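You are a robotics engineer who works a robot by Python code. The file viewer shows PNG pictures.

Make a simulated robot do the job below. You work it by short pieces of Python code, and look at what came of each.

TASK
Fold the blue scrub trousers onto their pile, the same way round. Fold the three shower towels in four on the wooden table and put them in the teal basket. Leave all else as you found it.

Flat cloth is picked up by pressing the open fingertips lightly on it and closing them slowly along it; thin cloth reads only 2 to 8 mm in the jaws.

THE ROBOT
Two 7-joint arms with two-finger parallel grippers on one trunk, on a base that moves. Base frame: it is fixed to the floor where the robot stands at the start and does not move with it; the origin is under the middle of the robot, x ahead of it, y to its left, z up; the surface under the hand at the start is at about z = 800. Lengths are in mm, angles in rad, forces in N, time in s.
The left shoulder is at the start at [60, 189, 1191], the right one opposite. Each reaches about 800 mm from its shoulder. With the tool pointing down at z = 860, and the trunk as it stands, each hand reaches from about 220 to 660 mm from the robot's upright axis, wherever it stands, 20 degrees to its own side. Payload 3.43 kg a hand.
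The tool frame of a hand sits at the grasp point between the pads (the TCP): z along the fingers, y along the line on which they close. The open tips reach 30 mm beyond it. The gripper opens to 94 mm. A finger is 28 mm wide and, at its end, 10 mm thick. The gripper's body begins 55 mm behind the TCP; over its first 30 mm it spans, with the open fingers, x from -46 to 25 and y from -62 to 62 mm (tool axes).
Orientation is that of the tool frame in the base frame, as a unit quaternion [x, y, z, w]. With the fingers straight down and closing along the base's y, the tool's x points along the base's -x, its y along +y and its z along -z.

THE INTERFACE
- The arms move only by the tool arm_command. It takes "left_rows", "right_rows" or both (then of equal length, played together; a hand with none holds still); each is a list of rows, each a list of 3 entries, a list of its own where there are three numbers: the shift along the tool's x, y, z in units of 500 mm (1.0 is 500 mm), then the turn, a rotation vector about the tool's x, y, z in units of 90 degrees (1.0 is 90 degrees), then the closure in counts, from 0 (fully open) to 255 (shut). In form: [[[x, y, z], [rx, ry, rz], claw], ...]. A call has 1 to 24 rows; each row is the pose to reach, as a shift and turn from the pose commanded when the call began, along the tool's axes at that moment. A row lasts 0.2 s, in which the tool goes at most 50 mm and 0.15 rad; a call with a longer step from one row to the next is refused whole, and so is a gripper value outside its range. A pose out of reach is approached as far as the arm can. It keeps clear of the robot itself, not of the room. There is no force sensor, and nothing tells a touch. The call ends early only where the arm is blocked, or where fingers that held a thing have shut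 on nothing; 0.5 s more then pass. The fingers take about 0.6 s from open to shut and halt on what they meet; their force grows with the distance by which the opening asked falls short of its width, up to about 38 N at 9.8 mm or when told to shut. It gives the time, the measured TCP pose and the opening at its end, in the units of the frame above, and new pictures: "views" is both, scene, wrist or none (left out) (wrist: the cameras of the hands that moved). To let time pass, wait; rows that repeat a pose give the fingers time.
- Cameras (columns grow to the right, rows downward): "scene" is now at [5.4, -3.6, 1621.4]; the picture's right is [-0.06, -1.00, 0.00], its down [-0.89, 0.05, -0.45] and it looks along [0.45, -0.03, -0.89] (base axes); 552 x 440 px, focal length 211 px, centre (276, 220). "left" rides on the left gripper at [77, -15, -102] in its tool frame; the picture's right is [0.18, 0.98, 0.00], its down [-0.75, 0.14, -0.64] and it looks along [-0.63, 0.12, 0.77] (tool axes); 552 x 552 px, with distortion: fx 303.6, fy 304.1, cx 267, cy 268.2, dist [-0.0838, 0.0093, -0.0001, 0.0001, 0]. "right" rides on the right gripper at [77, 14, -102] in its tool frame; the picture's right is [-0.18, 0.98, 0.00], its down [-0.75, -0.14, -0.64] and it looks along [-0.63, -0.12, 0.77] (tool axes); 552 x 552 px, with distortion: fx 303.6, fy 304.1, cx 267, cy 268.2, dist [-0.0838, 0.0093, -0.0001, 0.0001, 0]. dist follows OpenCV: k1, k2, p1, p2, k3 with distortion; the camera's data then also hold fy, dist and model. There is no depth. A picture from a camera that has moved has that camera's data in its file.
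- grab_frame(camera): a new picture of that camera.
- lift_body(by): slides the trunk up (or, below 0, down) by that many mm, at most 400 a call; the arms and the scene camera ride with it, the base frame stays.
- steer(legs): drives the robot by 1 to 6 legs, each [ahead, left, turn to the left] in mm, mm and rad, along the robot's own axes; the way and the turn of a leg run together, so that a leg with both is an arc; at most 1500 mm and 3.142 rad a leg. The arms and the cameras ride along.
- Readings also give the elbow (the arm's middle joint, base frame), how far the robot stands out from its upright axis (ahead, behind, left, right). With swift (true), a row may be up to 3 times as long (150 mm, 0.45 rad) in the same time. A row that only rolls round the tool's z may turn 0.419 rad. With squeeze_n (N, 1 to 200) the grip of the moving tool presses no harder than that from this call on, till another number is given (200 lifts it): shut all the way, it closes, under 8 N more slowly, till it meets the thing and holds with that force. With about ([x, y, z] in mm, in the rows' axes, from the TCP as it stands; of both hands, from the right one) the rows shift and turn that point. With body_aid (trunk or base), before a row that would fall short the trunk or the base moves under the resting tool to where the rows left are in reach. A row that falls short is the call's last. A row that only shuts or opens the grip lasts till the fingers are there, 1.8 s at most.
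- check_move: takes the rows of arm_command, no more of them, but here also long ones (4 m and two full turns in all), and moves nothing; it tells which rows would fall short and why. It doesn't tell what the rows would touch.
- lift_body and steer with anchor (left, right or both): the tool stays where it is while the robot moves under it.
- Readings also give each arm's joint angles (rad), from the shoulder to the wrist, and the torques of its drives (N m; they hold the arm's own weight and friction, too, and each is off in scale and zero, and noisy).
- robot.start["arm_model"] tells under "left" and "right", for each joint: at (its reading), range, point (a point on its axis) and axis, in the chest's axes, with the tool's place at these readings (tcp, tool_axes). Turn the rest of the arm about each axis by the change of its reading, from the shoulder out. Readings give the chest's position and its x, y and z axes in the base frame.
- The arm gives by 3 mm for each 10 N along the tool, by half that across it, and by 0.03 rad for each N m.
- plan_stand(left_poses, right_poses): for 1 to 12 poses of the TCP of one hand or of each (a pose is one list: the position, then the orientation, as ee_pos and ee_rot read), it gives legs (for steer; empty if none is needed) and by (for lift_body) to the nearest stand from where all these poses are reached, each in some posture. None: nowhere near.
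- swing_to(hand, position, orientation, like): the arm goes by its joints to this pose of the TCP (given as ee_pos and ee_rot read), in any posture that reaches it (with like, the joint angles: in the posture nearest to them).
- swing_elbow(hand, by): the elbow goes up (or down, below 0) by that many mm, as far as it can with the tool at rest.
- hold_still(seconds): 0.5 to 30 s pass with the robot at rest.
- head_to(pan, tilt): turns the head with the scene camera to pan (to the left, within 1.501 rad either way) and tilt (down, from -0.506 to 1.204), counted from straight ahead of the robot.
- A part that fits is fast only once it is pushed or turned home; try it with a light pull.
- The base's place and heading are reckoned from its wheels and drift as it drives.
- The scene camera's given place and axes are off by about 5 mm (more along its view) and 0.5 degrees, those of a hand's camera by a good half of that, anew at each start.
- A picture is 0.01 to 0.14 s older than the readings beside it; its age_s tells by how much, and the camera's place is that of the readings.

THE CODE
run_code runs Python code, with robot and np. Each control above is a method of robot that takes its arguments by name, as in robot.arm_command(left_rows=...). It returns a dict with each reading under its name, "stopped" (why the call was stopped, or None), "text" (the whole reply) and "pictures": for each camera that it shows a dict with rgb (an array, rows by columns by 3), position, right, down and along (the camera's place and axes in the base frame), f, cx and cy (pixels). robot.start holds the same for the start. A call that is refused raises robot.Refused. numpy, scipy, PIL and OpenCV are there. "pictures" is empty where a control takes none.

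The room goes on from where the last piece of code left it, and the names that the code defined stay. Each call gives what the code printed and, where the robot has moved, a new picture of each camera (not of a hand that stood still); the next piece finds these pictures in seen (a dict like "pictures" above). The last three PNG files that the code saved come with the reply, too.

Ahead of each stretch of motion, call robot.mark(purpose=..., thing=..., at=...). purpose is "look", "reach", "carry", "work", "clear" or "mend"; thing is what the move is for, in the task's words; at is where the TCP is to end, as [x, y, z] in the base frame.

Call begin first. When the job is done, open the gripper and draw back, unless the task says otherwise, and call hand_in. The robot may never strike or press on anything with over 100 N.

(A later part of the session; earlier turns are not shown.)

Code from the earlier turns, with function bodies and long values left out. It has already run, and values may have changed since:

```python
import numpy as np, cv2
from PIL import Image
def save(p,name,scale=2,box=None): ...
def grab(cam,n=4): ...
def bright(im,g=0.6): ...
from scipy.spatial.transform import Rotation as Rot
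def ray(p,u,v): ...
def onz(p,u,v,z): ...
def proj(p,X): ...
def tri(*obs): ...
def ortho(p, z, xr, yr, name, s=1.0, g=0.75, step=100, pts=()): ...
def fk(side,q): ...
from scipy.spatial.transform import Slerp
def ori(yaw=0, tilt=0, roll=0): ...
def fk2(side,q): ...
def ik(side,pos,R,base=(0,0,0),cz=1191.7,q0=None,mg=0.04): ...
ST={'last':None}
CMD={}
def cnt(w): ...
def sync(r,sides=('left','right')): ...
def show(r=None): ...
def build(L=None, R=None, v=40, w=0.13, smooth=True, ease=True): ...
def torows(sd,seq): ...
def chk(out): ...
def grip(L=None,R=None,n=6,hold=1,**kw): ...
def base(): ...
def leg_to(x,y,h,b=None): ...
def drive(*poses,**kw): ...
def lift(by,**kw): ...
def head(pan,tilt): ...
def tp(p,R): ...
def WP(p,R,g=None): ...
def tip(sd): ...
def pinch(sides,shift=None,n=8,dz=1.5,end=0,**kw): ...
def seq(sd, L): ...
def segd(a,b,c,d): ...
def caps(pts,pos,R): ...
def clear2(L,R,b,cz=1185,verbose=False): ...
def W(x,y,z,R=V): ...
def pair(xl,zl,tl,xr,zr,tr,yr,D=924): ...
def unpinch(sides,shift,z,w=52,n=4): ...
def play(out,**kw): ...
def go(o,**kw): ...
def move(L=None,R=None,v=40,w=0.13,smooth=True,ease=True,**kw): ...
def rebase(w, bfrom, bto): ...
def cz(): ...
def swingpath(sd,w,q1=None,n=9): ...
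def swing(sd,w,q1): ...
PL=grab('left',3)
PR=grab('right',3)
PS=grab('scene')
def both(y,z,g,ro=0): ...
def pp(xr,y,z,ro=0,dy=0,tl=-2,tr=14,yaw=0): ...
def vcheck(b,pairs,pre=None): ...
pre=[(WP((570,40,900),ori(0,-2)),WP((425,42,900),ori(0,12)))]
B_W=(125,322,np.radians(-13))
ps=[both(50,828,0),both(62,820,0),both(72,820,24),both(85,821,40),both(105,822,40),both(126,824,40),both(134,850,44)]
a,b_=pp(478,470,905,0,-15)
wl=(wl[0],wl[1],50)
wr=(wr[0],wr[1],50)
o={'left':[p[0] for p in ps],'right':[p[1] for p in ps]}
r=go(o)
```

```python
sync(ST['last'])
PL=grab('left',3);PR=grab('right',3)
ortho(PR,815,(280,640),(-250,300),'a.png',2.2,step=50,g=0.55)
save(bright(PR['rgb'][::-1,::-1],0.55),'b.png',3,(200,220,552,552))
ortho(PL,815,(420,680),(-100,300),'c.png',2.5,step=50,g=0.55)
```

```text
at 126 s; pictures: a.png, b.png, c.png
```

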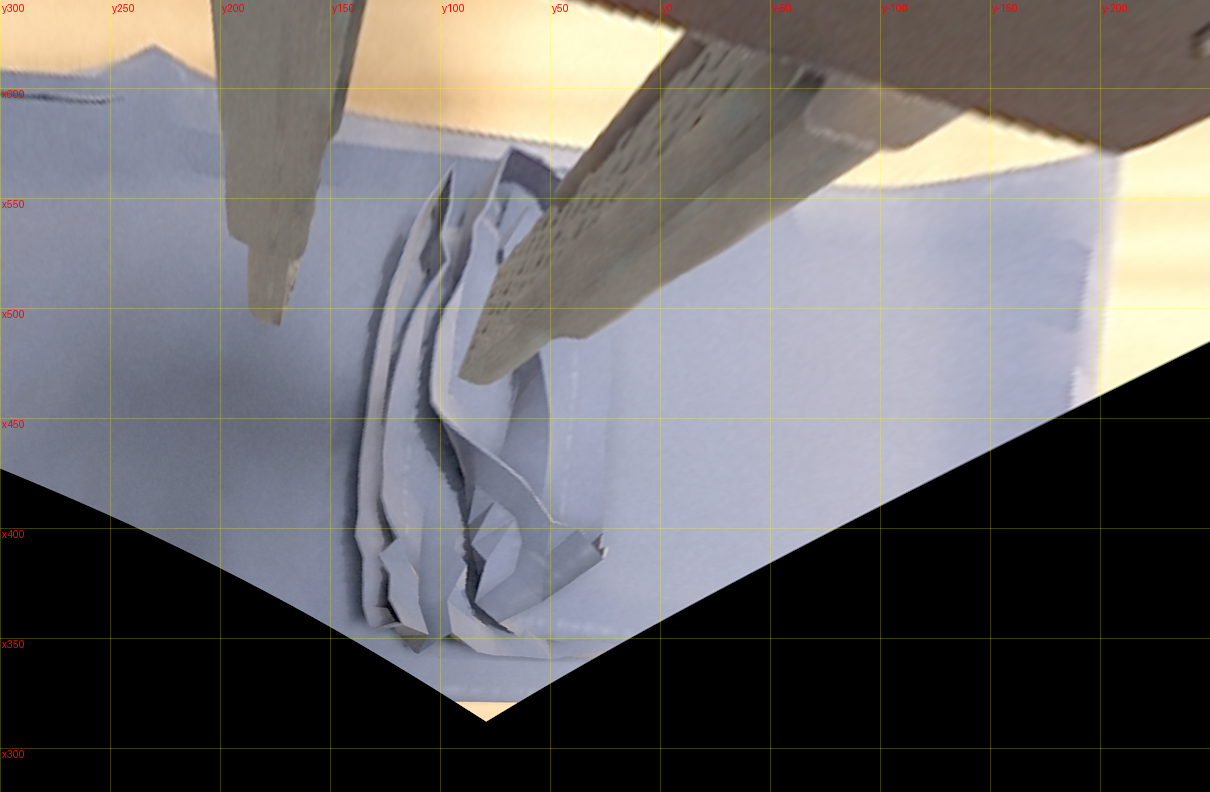

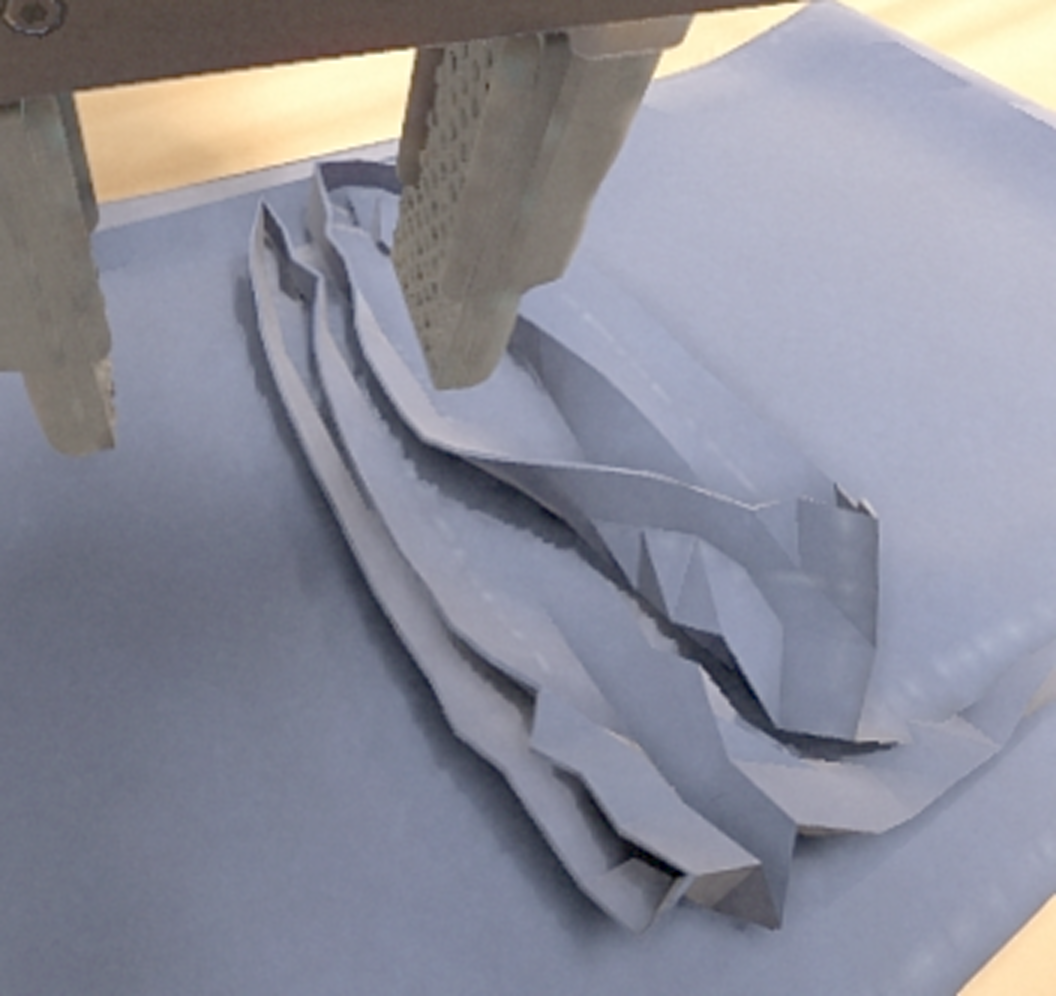

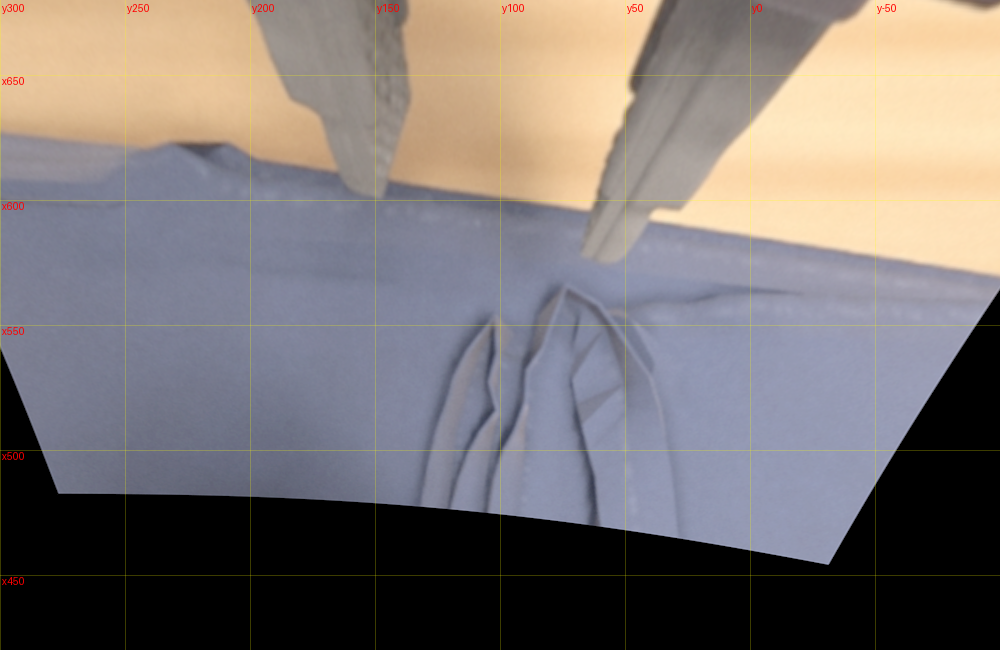

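```python
pre=[(WP((560,30,900),ori(0,-2)),WP((415,32,900),ori(0,12)))]
for b in[(140,358,0),(140,358,-5),(170,358,-3)]:
    for ex in(0,35):
        print(b,ex,vcheck(b,[pp(478,465+ex,900,0,-15),pp(478,485+ex,806,0,-15),pp(470,330,950,0,-10),pp(464,220,1030,-14,-5)],pre)[:150])
```

```text
(140, 358, 0) 0 every row is in reach
(140, 358, 0) 35 every row is in reach
(140, 358, -5) 0 every row is in reach
(140, 358, -5) 35 every row is in reach
(170, 358, -3) 0 every row is in reach
(170, 358, -3) 35 every row is in reach
at 126 s; pictures: scene
```

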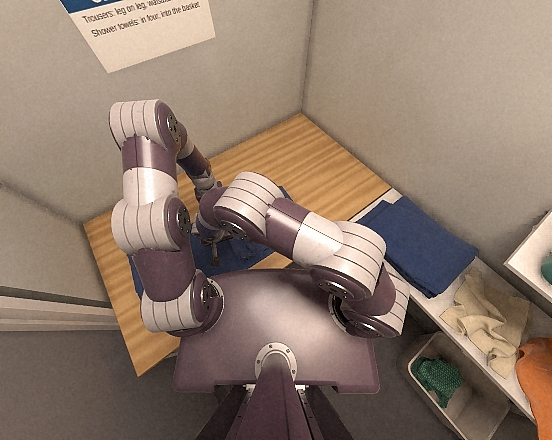

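```python
B_W=(160,356,np.radians(-3))
robot.mark(purpose="work",thing="blue scrub trousers (smooth the hem)",at=[528,115,848])
def both(y,z,g): return WP((528,y,z),ori(0,-2),g),WP((393,y,z),ori(0,12),g)
ps=[both(20,880,10),both(-12,835,6),both(0,817,6),both(60,817,6),both(112,819,6),both(112,850,20)]
a,b_=pp(478,465,900,0,-15);wl=rebase(a,B_W,base());wr=rebase(b_,B_W,base())
r=move(L=[p[0] for p in ps]+[(wl[0],wl[1],52)],R=[p[1] for p in ps]+[(wr[0],wr[1],52)],v=28,w=0.11);show()
PR=grab('right',2);ortho(PR,815,(280,640),(-250,300),'a.png',1.8,step=50,g=0.55)
robot.mark(purpose="reach",thing="blue scrub trousers (waistband)",at=[615,465,835])
r=drive(B_W);show();print(r['text'][-60:])
PS=grab('scene');ortho(PS,810,(200,800),(-500,700),'b.png',1.0,g=0.5)
PL=grab('left',2);PR=grab('right',2)
A=ortho(PL,806,(400,720),(280,620),'t1.png',2,step=50);B=ortho(PR,806,(400,720),(280,620),'t2.png',2,step=50)
def side(*names,out='c.png'):
    ims=[Image.open(n) for n in names];I=Image.new('RGB',(sum(i.width for i in ims),max(i.height for i in ims)));x=0
    for i in ims: I.paste(i,(x,0));x+=i.width
    import os
    for n in names: os.remove(n)
    I.save(out)
side('t1.png','t2.png')
```

```text
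t 131.0 stopped None base [80.0, 161.4, -0.622] cz 1185.5
  left [514.4, -5.9, 930.3] d [-0.3 -0.5  0.3] drot [ 0.004 -0.003  0.002] w 52.0 q [-0.187, 0.742, 0.227, 1.724, 0.01, 0.483, 0.229] tq [0.1, -14.64, -8.7, -2.68, -0.08, -0.02, -0.07]
  right [400.5, 85.4, 929.2] d [ 0.  -0.2  0.1] drot [ 0.004 -0.001  0.002] w 52.6 q [-1.002, 0.284, 0.995, 1.37, -0.529, 0.396, 1.429] tq [0.53, -10.08, -8.32, -4.17, -0.06, -0.13, 0.06]
t 137.3 stopped stopped in leg 1: the robot was blocked (the scanner: something stands in the base's way); the commanded pose is now the measured one base [155.2, 352.7, -0.079] cz 1185.4
  left [617.2, 429.9, 930.1] d [0. 0. 0.] drot [0. 0. 0.] w 52.0 q [-0.187, 0.742, 0.227, 1.724, 0.01, 0.483, 0.229] tq [-0.08, -14.54, -8.86, -2.65, -0.1, 0.01, -0.03]
  right [471.6, 449.3, 928.7] d [0. 0. 0.] drot [0. 0. 0.] w 52.6 q [-1.004, 0.284, 0.995, 1.37, -0.531, 0.396, 1.431] tq [0.41, -10.46, -8.24, -4.15, -0.09, -0.17, 0.08]
 the base's way); the commanded pose is now the measured one
at 137 s; pictures: scene, right, left, a.png, b.png, c.png
```

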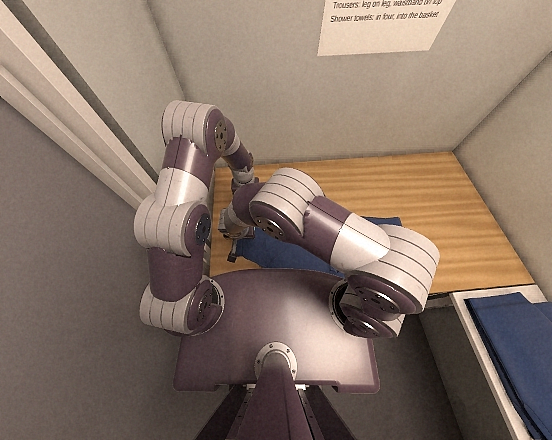

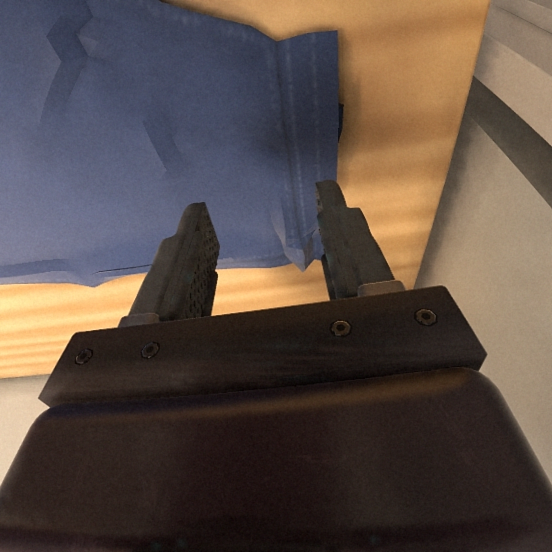

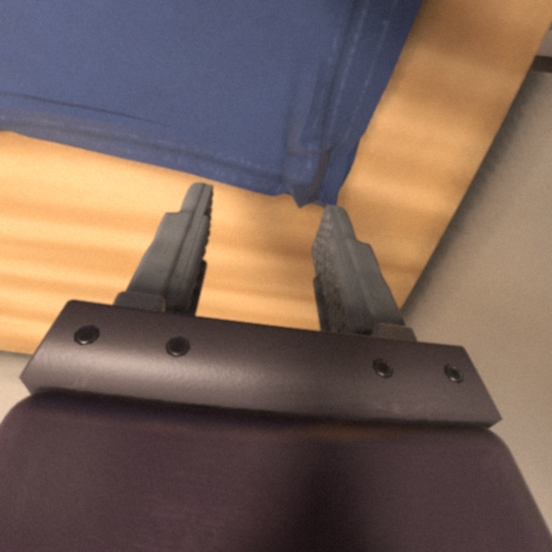

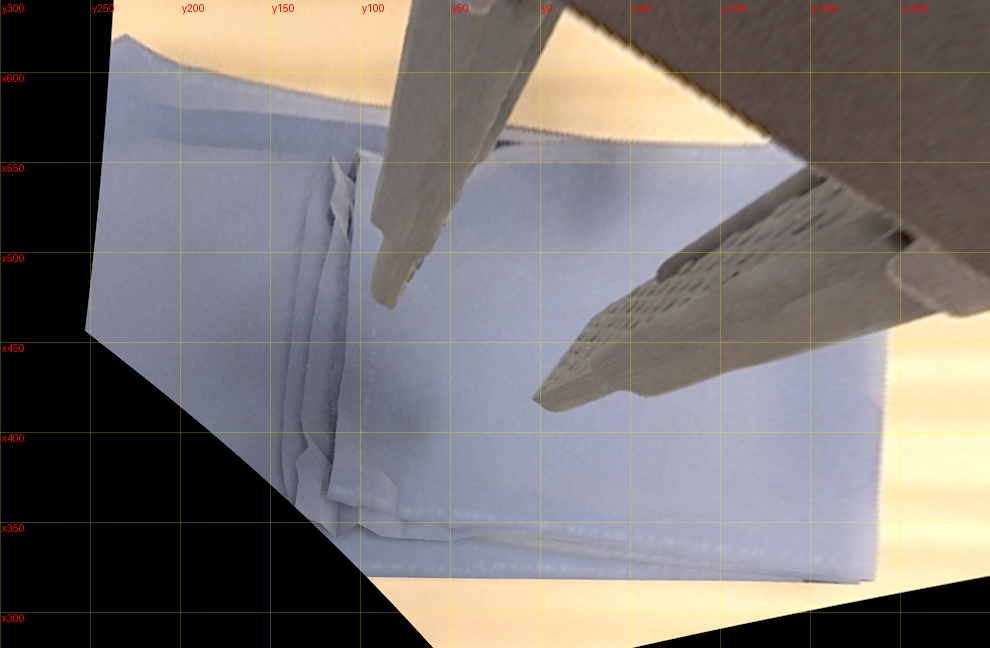

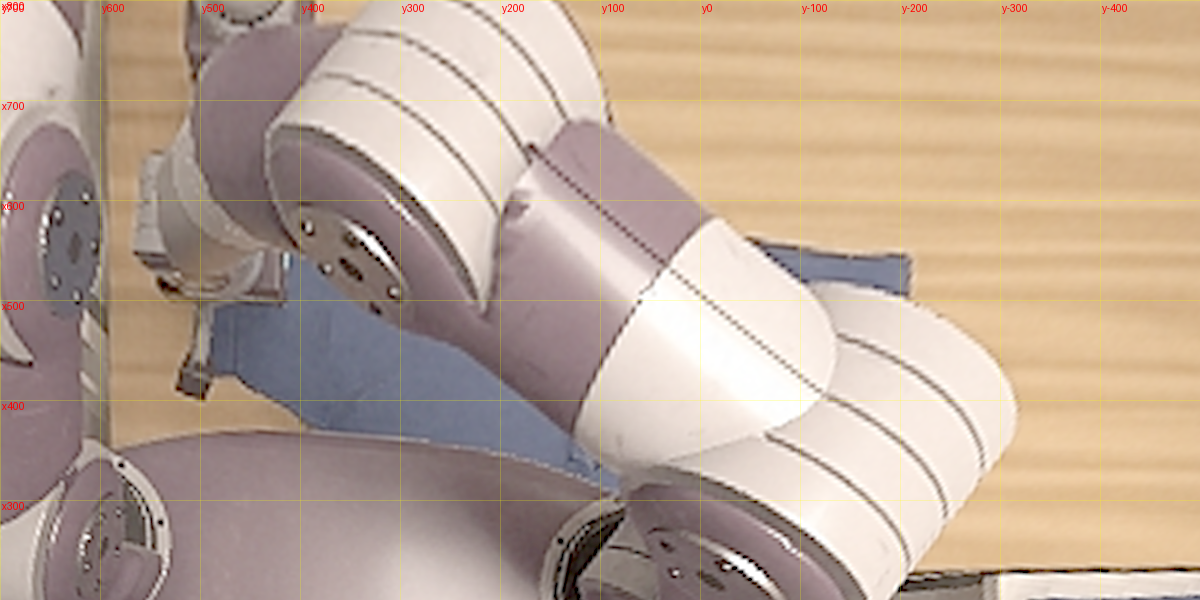

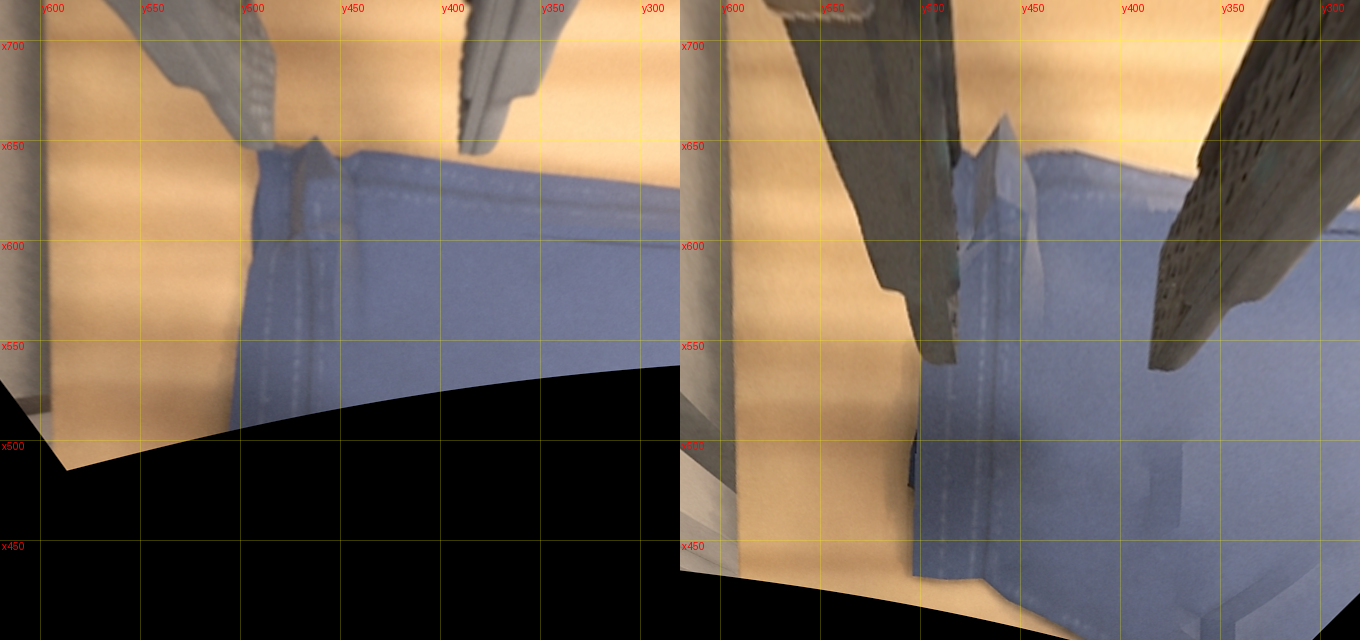

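```python
RL=ori(0,-4);RR=ori(0,17)
r=move(L=[WP((622,456,835),RL,54),WP((622,456,803),RL,54)],R=[WP((491,465,835),RR,54),WP((491,465,804),RR,54)],v=22);show()
r=pinch(('left','right'),{'left':(0,-12,0),'right':(0,-12,0)},n=7,dz=1);show()
robot.mark(purpose="work",thing="blue scrub trousers (waist fold)",at=[590,-130,850])
r=move(L=[WP((620,365,890),ori(0,-4,-2))],R=[WP((489,373,890),ori(0,17,-2))],v=30);show()
```

```text
t 139.0 stopped None base [155.2, 352.7, -0.079] cz 1185.8
  left [624.1, 455.0, 835.5] d [ 0.  -1.   2.6] drot [ 0.    -0.004  0.002] w 52.2 q [-0.115, 0.998, 0.272, 1.546, 0.037, 0.389, 0.161] tq [0.42, -13.23, -6.75, -1.5, -0.13, -0.09, -0.05]
  right [482.5, 465.6, 836.8] d [0.3 0.6 4.1] drot [ 0.004 -0.004 -0.001] w 52.6 q [-1.026, 0.548, 1.159, 1.014, -0.801, 0.337, 1.702] tq [-0.48, -7.41, -3.7, -1.8, 0.15, -0.55, 0.01]
t 141.1 stopped None base [155.2, 352.8, -0.079] cz 1185.5
  left [623.5, 444.4, 836.5] d [-0.6  0.4  2.6] drot [0.002 0.004 0.002] w 7.4 q [-0.143, 1.004, 0.267, 1.536, 0.035, 0.408, 0.19] tq [-0.75, -13.47, -7.51, -2.35, 0.04, -0.5, -0.05]
  right [482.4, 455.4, 837.5] d [0.2 2.4 3.8] drot [ 0.006 -0.011  0.001] w 4.1 q [-1.012, 0.501, 1.216, 1.014, -0.85, 0.323, 1.735] tq [0.67, -6.79, -3.42, -0.91, 0.17, 0.39, 0.01]
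t 142.7 stopped None base [155.2, 352.8, -0.079] cz 1185.5
  left [622.1, 366.0, 920.2] d [ 0.  -0.   0.3] drot [0.001 0.002 0.001] w 7.0 q [-0.302, 0.833, 0.206, 1.587, 0.108, 0.572, 0.288] tq [0.32, -15.68, -9.47, -3.72, 0.03, -0.11, -0.09]
  right [480.5, 373.7, 918.7] d [ 0.3 -0.3  0. ] drot [ 0.004 -0.002  0.004] w 4.1 q [-0.871, 0.063, 1.255, 1.421, -0.848, 0.311, 1.597] tq [0.14, -7.99, -7.6, -3.88, -0.1, -0.06, 0.1]
at 143 s; pictures: scene, right, left
```

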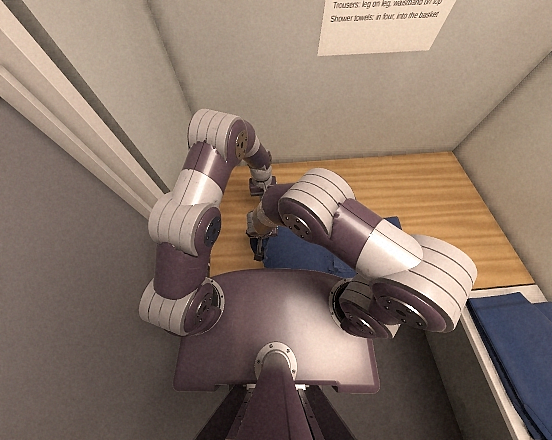

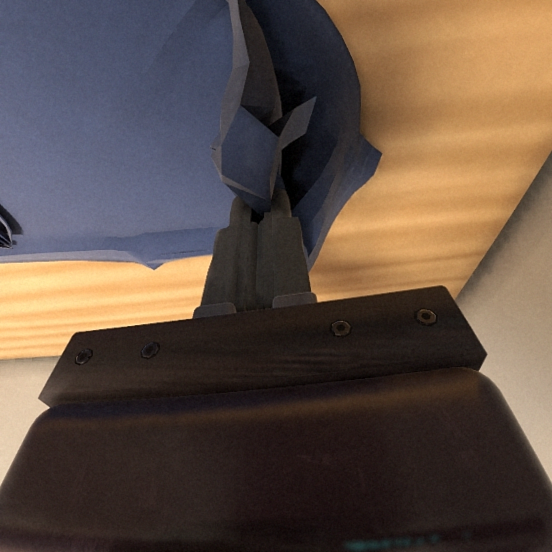

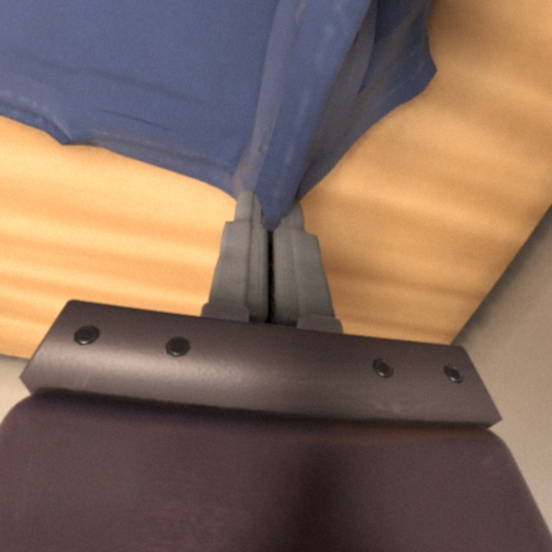

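```python
robot.mark(purpose="mend",thing="blue scrub trousers (waistband)",at=[500,480,835])
r=move(L=[WP((621,418,842),ori(0,-4,-1)),WP((622,448,812),RL)],R=[WP((490,427,842),ori(0,17,-1)),WP((491,458,812),RR)],v=28)
o=unpinch(('right',),{'right':(0,22,0)},807,w=60);r=go(o)
r=move(R=[WP((485,470,855),RR,66)],v=25);show()
PR=grab('right',3)
ortho(PR,806,(400,680),(330,620),'a.png',3,step=50,g=0.55)
```

```text
t 146.9 stopped None base [155.2, 352.8, -0.079] cz 1185.5
  left [624.0, 447.5, 842.2] d [-0.1 -0.5  0.3] drot [ 0.     0.002 -0.   ] w 7.0 q [-0.133, 0.974, 0.284, 1.543, 0.038, 0.412, 0.176] tq [0.41, -15.86, -8.36, -1.85, -0.29, 0.04, -0.01]
  right [475.7, 470.1, 884.3] d [-0.5  0.1  0.6] drot [-0.    -0.002  0.002] w 66.1 q [-1.051, 0.394, 1.134, 1.131, -0.693, 0.391, 1.602] tq [0.12, -10.84, -8.38, -4.38, -0.05, -0.04, 0.05]
at 147 s; pictures: scene, right, left, a.png
```

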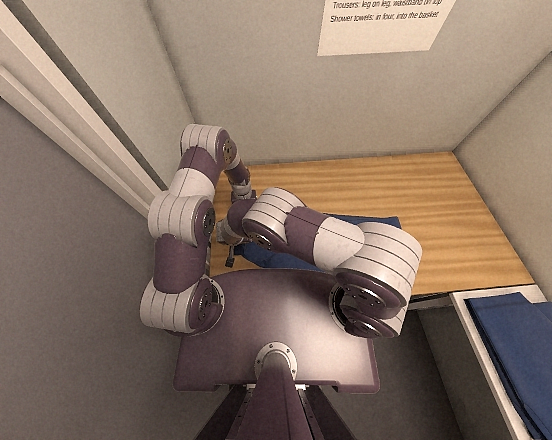

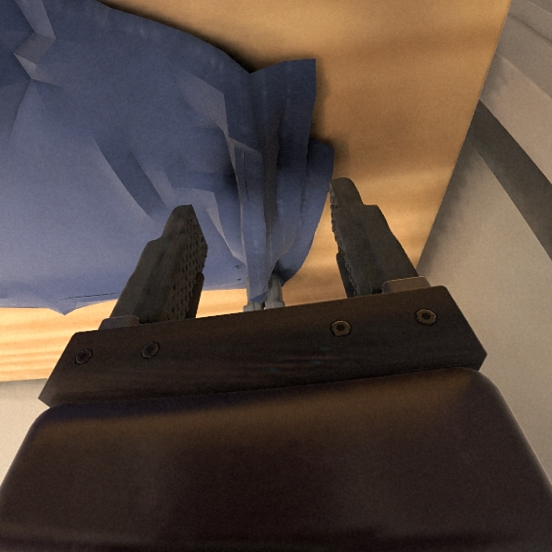

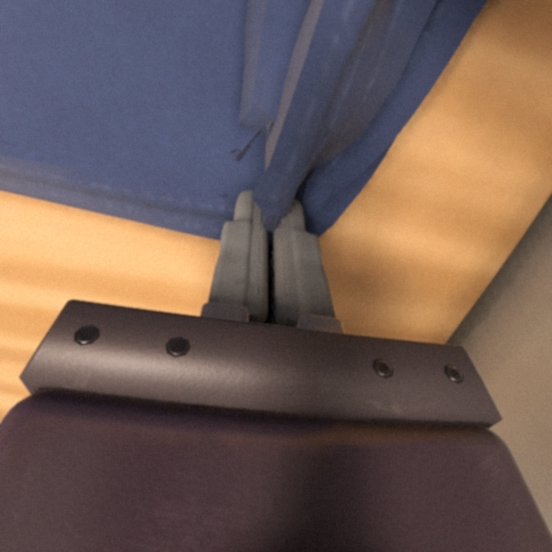

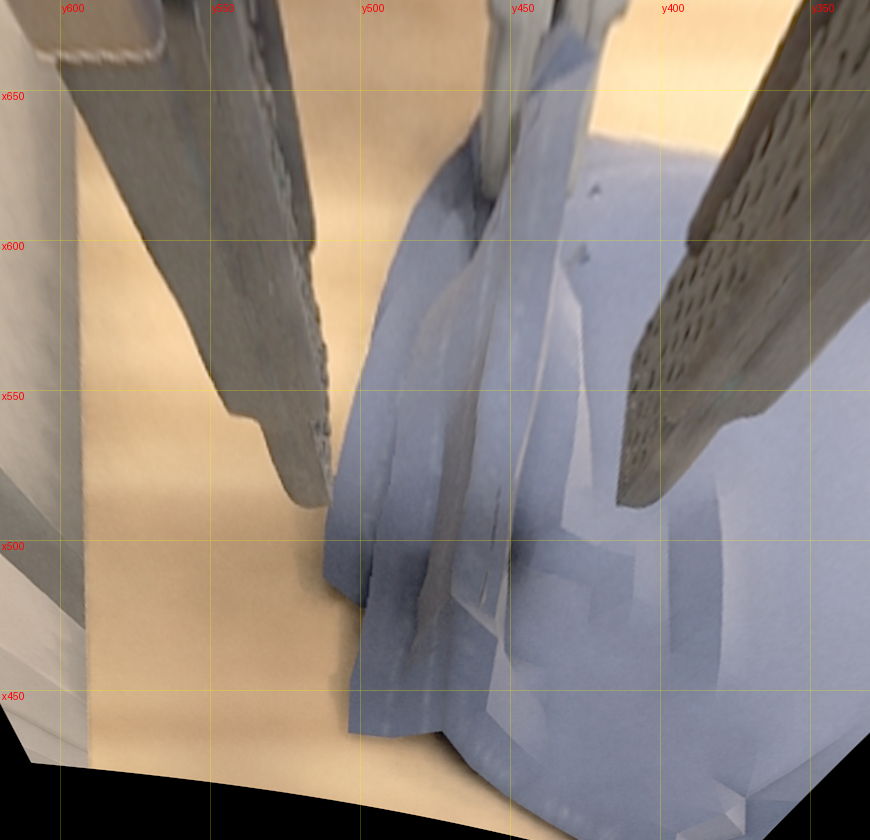

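```python
RR=ori(0,17,-1.5)
r=move(R=[WP((505,468,828),RR,62),WP((505,468,803),RR,62)],v=20);show()
r=pinch(('right',),{'right':(0,-13,0)},n=8,dz=0.5);show()
r=move(L=[WP((620,368,890),ori(0,-4,-2))],R=[WP((502,373,890),ori(0,17,-2))],v=30);show()
```

```text
t 147.8 stopped None base [155.2, 352.8, -0.079] cz 1185.8
  left [623.6, 447.2, 842.5] d [-0.5 -0.8  0.6] drot [ 0.     0.002 -0.   ] w 7.0 q [-0.133, 0.976, 0.284, 1.543, 0.038, 0.41, 0.176] tq [0.27, -14.89, -8.32, -2.26, -0.23, 0.02, -0.05]
  right [496.3, 469.8, 835.8] d [0.1 1.  4.1] drot [ 0.002 -0.004 -0.002] w 62.1 q [-1.014, 0.606, 1.112, 0.963, -0.735, 0.389, 1.614] tq [-0.71, -7.69, -3.95, -1.77, 0.18, -0.51, 0.12]
t 150.0 stopped None base [155.2, 352.8, -0.079] cz 1185.8
  left [623.6, 448.0, 842.4] d [-0.5  0.   0.5] drot [ 0.     0.002 -0.   ] w 7.0 q [-0.133, 0.974, 0.284, 1.543, 0.035, 0.412, 0.18] tq [-0.08, -15.63, -8.81, -2.36, -0.1, 0.02, -0.03]
  right [496.2, 458.8, 836.3] d [-0.   3.   4.1] drot [ 0.006 -0.011  0.003] w 8.3 q [-0.997, 0.559, 1.166, 0.977, -0.778, 0.365, 1.644] tq [1.58, -7.18, -2.91, -0.79, 0.03, 0.32, 0.06]
t 151.5 stopped None base [155.2, 352.8, -0.079] cz 1185.4
  left [621.9, 368.4, 920.6] d [-0.2 -0.6  0.7] drot [ 0.003  0.    -0.001] w 7.0 q [-0.298, 0.799, 0.265, 1.555, 0.099, 0.576, 0.293] tq [0.44, -15.59, -9.45, -3.22, -0.02, -0.06, -0.08]
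  right [493.5, 374.4, 918.7] d [0.3 0.4 0. ] drot [ 0.001 -0.    -0.001] w 7.9 q [-0.846, 0.115, 1.204, 1.408, -0.824, 0.316, 1.55] tq [0.0, -8.58, -8.18, -4.07, -0.05, -0.01, 0.06]
at 152 s; pictures: scene, right, left
```

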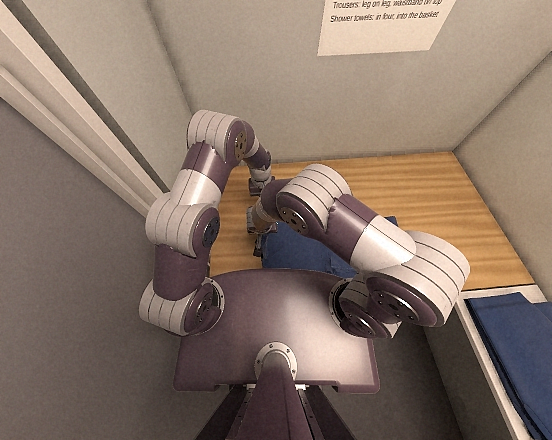

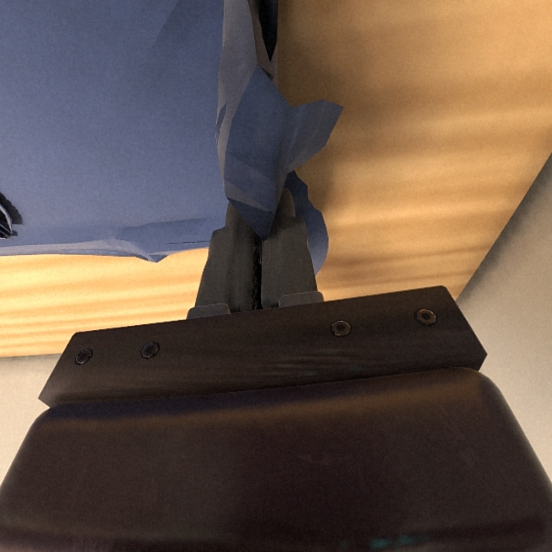

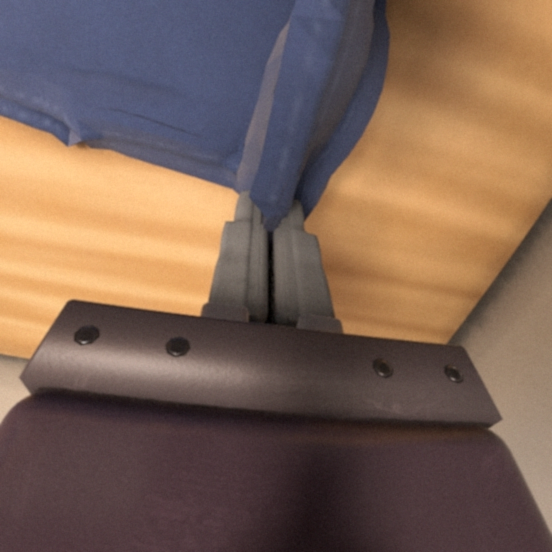

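```python
robot.mark(purpose="work",thing="blue scrub trousers (waist fold)",at=[590,-130,850])
def pw(xl,y,z,ro,dy=0,tl=-4,tr=17): return WP((xl,y,z),ori(0,tl,ro)),WP((xl-118,y+dy,z),ori(0,tr,ro))
ps=[pw(614,265,990,-8,5,0,19),pw(606,165,1060,-18,3,4,22)]
r=move(L=[p[0] for p in ps],R=[p[1] for p in ps],v=35);show()
for b in[(150,100,-14),(160,110,-17)]:
    print(b,[clear2(*pw(*a),b) for a in[(606,165,1060,-18,3,4,22),(598,10,950,-8,0),(590,-130,830,0),(590,-195,830,0)]])
```

```text
t 153.5 stopped None base [155.2, 352.8, -0.079] cz 1188.1
  left [604.0, 173.5, 1088.5] d [-0.  -0.8  0. ] drot [0.005 0.001 0.003] w 7.0 q [-0.618, 0.597, 0.171, 1.408, 0.29, 0.733, 0.492] tq [-0.42, -16.28, -11.04, -4.94, 0.16, -0.58, -0.04]
  right [477.6, 176.8, 1085.7] d [ 0.3 -0.5 -0.8] drot [ 0.004 -0.     0.005] w 7.7 q [-0.459, -0.171, 0.475, 2.325, -1.044, 0.501, 1.372] tq [0.12, -4.97, -5.91, -4.28, -0.17, 0.29, 0.04]
(150, 100, -14) [([0.0, 2.8], -11, 58), ([0.0, 0.0], 27, 69), ([0.0, 0.0], 27, 101), ([24.0, 0.0], 27, 118)]
(160, 110, -17) [([0.0, 0.0], -12, 50), ([0.0, 0.0], 27, 63), ([0.0, 0.0], 27, 103), ([18.2, 0.0], 27, 123)]
at 154 s; pictures: scene, right, left
```

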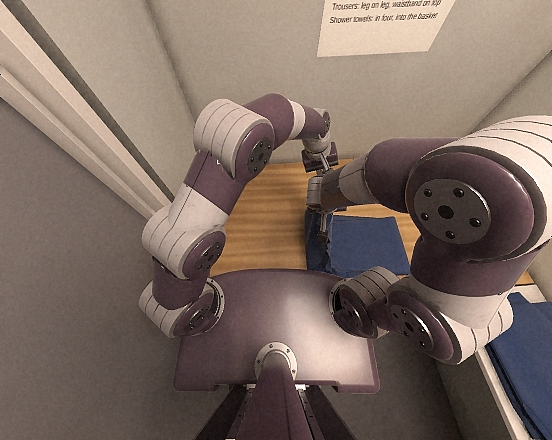

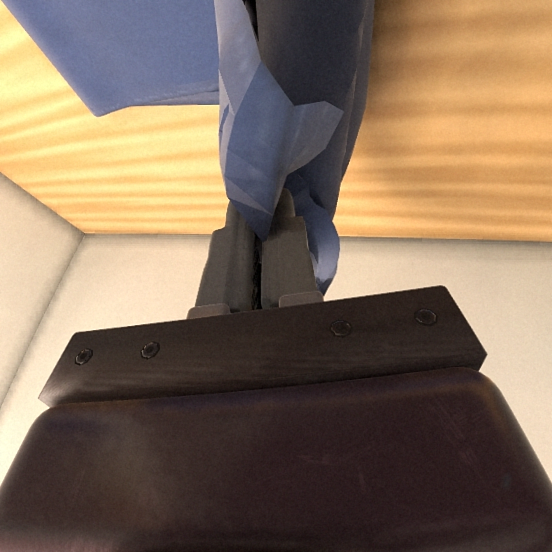

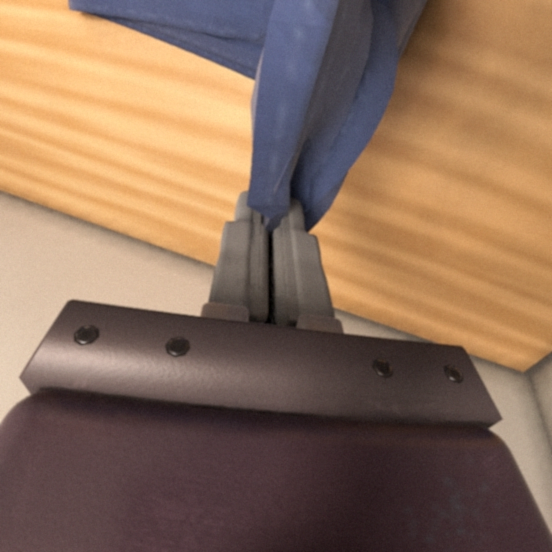

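```python
PS=grab('scene');save(bright(PS['rgb'],0.5),'a.png',7,(280,170,430,290))
r=drive((165,125,np.radians(-16)),anchor='both');show();print(r['text'][-60:])
PS=grab('scene');ortho(PS,812,(200,800),(-500,500),'b.png',1.2,g=0.5)
PR=grab('right',2);ortho(PR,812,(280,680),(-300,300),'c.png',1.8,step=50,g=0.55)
```

```text
t 159.7 stopped None base [165.6, 128.3, -0.283] cz 1188.2
  left [602.7, 174.8, 1088.5] d [0. 0. 0.] drot [0. 0. 0.] w 7.0 q [0.117, 0.084, 0.407, 1.962, 0.524, 0.635, -0.267] tq [-0.22, -9.38, -8.67, -4.39, 0.15, -0.31, -0.04]
  right [476.4, 178.4, 1085.5] d [0. 0. 0.] drot [0. 0. 0.] w 7.7 q [-1.216, 0.339, 0.342, 1.705, -0.641, 0.908, 1.438] tq [0.06, -10.65, -7.87, -5.21, -0.41, 0.26, 0.12]
 -0.0007], [0.0005, 0.0006, 1.0]]
head pan, tilt: [0.0, 1.1]
at 160 s; pictures: scene, a.png, b.png, c.png
```

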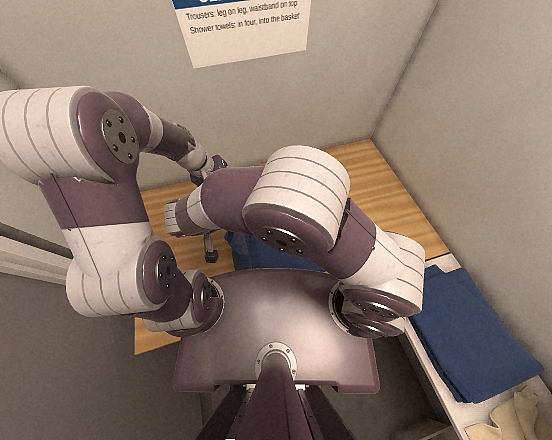

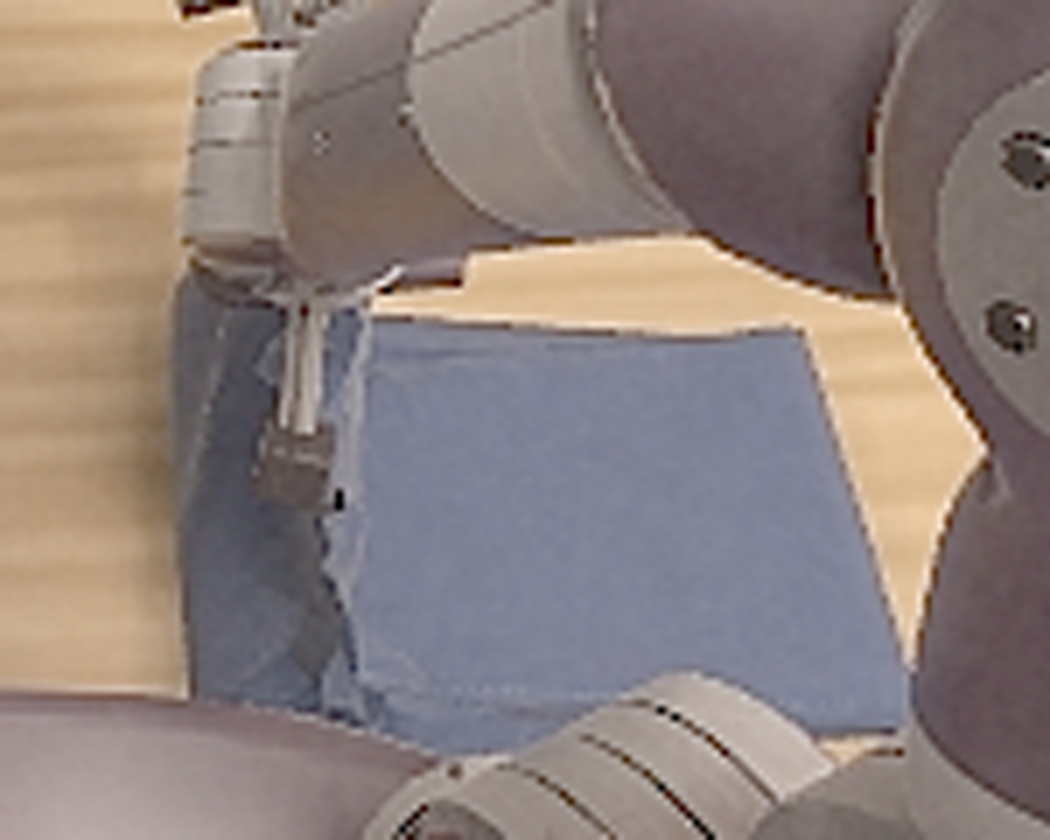

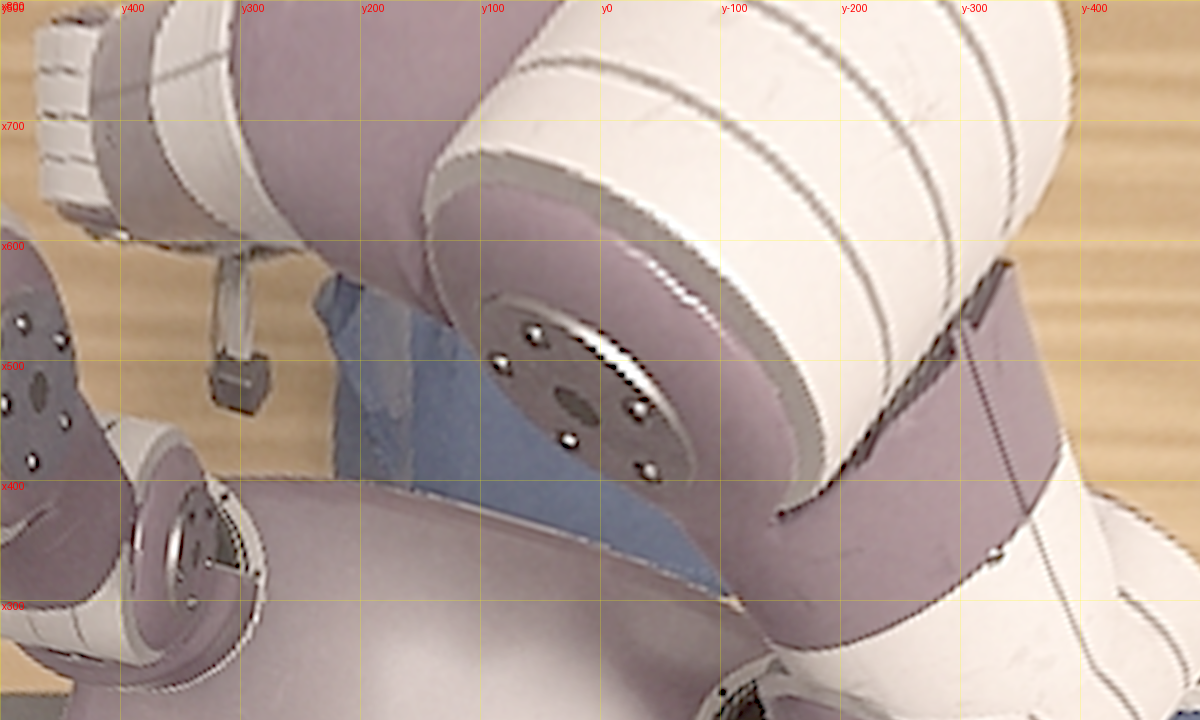

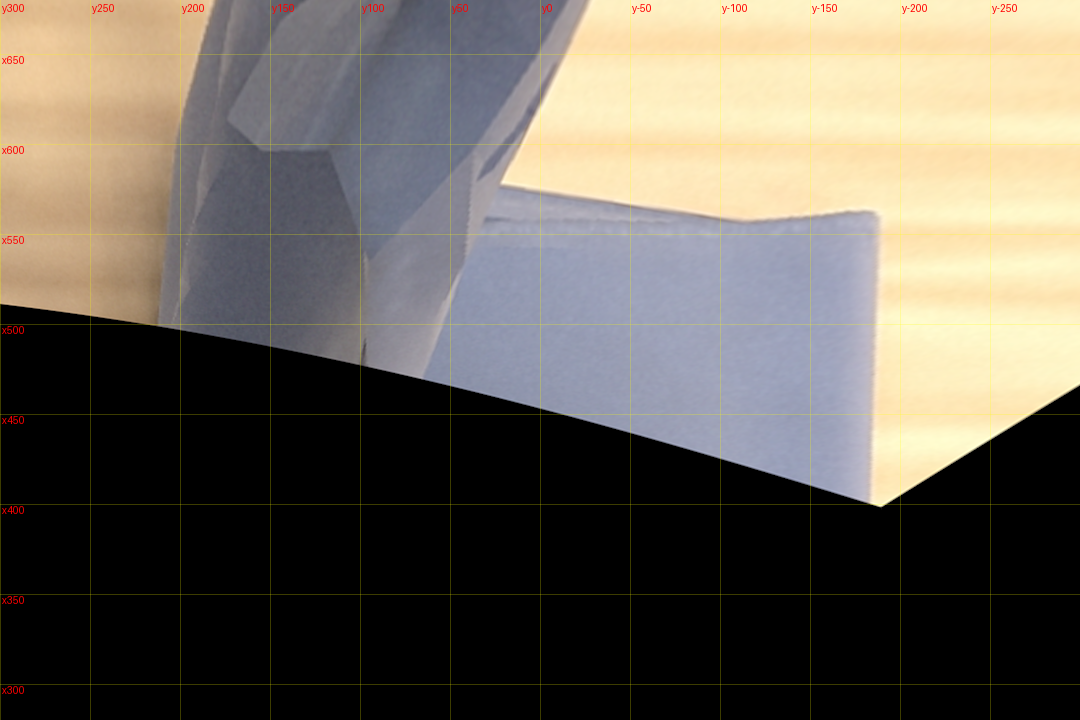

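```python
ps=[pw(592,40,970,-12,2,0,19),pw(578,-80,870,-8,0),pw(573,-128,828,-8,0)]
r=move(L=[p[0] for p in ps],R=[p[1] for p in ps],v=30);show()
PS=grab('scene');ortho(PS,815,(200,800),(-500,500),'b.png',1.2,g=0.5)
```

```text
t 163.5 stopped None base [165.6, 128.4, -0.283] cz 1189.3
  left [574.1, -124.4, 858.0] d [-1.  -0.6  0.4] drot [-0.005 -0.004 -0.   ] w 7.0 q [-0.609, 1.145, 0.194, 1.168, 0.26, 0.581, 0.681] tq [0.22, -17.98, -9.87, -3.4, 0.11, -0.22, -0.04]
  right [447.2, -122.9, 857.2] d [0.9 0.9 0.8] drot [ 0.002 -0.001 -0.003] w 8.1 q [-0.18, -0.12, 1.688, 1.415, -2.52, 0.185, 2.435] tq [0.95, -5.23, -5.89, -2.2, 0.0, 0.51, 0.05]
at 164 s; pictures: scene, right, left, b.png
```

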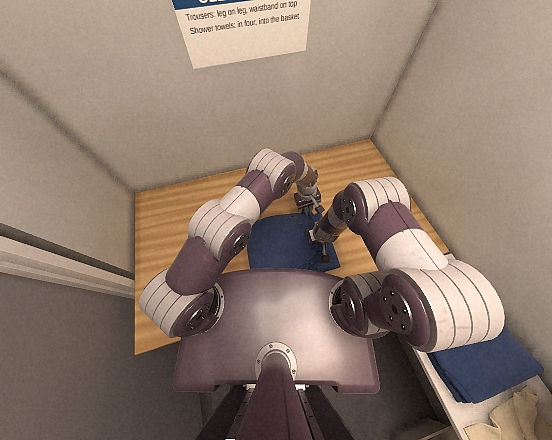

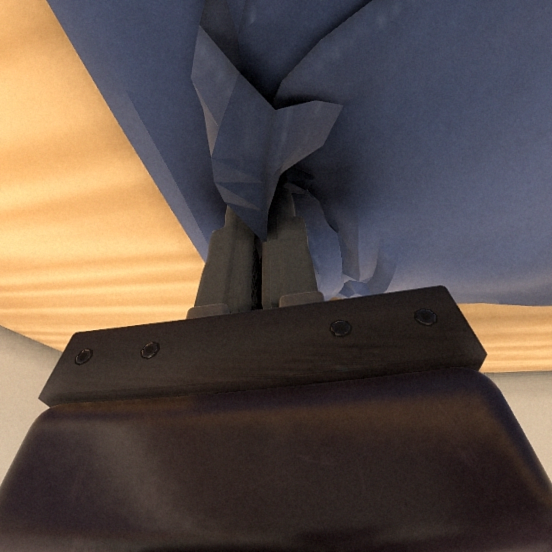

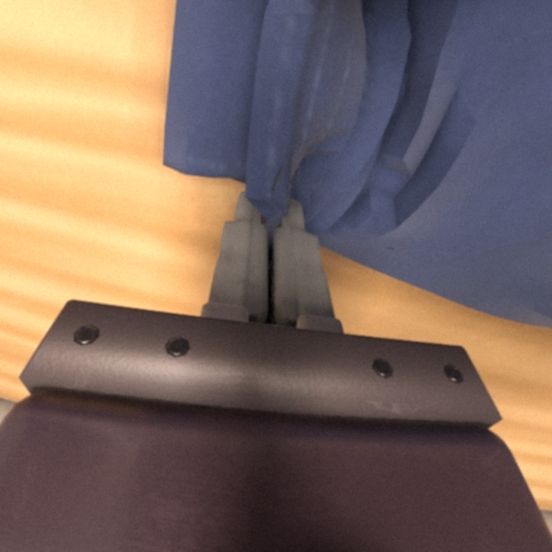

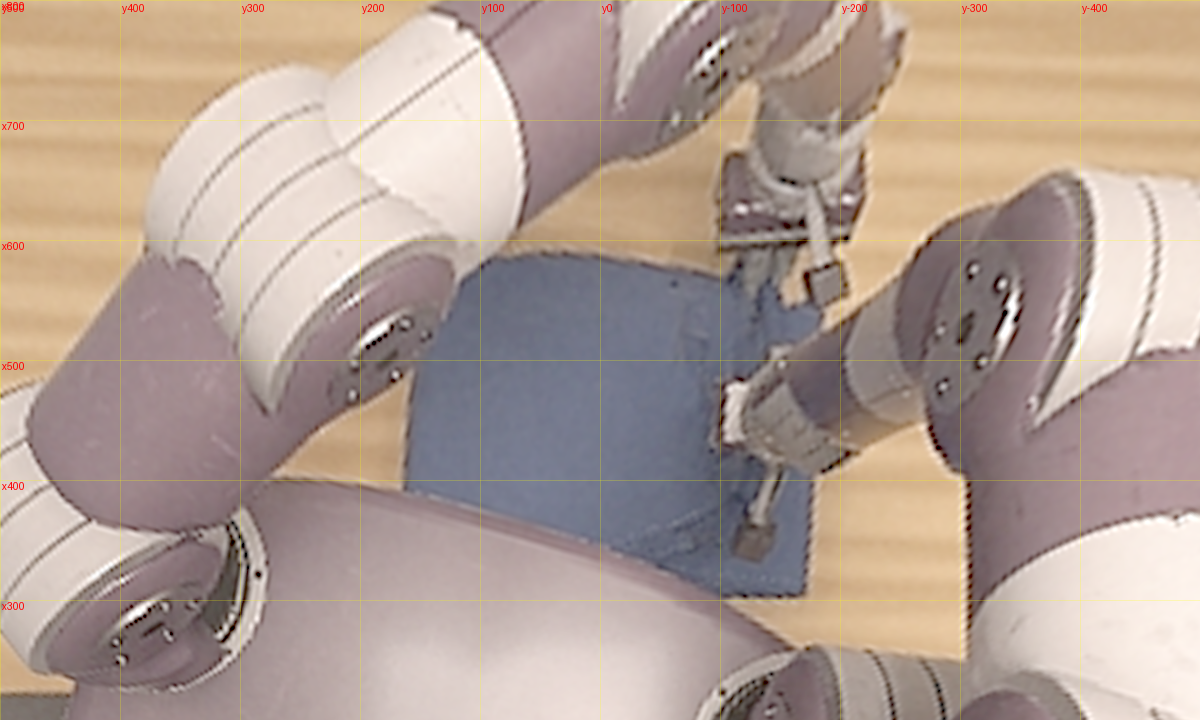

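```python
robot.mark(purpose="work",thing="blue scrub trousers (smooth the waistband)",at=[560,-185,853])
def pb(y,z,g,xl=565,xr=437): return WP((xl,y,z),ori(0,-2,-8),g),WP((xr,y,z),ori(0,10,-4),g)
o={'left':[(CMD['left'][0],CMD['left'][1],g) for g in(20,36)],'right':[(CMD['right'][0],CMD['right'][1],g) for g in(20,36)]}
r=go(o)
ps=[pb(-122,868,36,571,450),pb(-70,868,20,560,440),pb(-38,845,6,555),pb(-50,823,6,555),pb(-120,823,6,552),pb(-185,823,6,550),pb(-195,850,10,550),pb(-170,910,30,550)]
o=build(L=[p[0] for p in ps],R=[p[1] for p in ps],v=26,w=0.1);r=go(o);show()
PS=grab('scene');ortho(PS,815,(200,800),(-500,500),'a.png',1.2,g=0.5)
PL=grab('left',2);PR=grab('right',2)
ortho(PL,820,(300,660),(-300,150),'t1.png',1.6,step=50,g=0.55);ortho(PR,820,(300,660),(-300,150),'t2.png',1.6,step=50,g=0.55);side('t1.png','t2.png')
```

```text
t 173.5 stopped None base [165.6, 128.4, -0.283] cz 1187.2
  left [551.5, -166.9, 939.6] d [ 0.5 -1.1 -0.1] drot [-0.001  0.005  0.001] w 29.3 q [-0.703, 1.033, 0.091, 1.218, 0.171, 0.71, 0.864] tq [-0.22, -17.63, -10.59, -4.33, -0.04, -0.13, -0.05]
  right [432.6, -168.5, 938.7] d [ 0.8 -0.6 -0.8] drot [ 0.004 -0.002  0.   ] w 29.3 q [0.065, 0.017, 1.0, 1.941, -2.522, 0.007, 2.182] tq [0.25, -6.43, -6.75, -2.62, 0.01, 0.04, 0.07]
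at 174 s; pictures: scene, right, left, a.png, c.png
```

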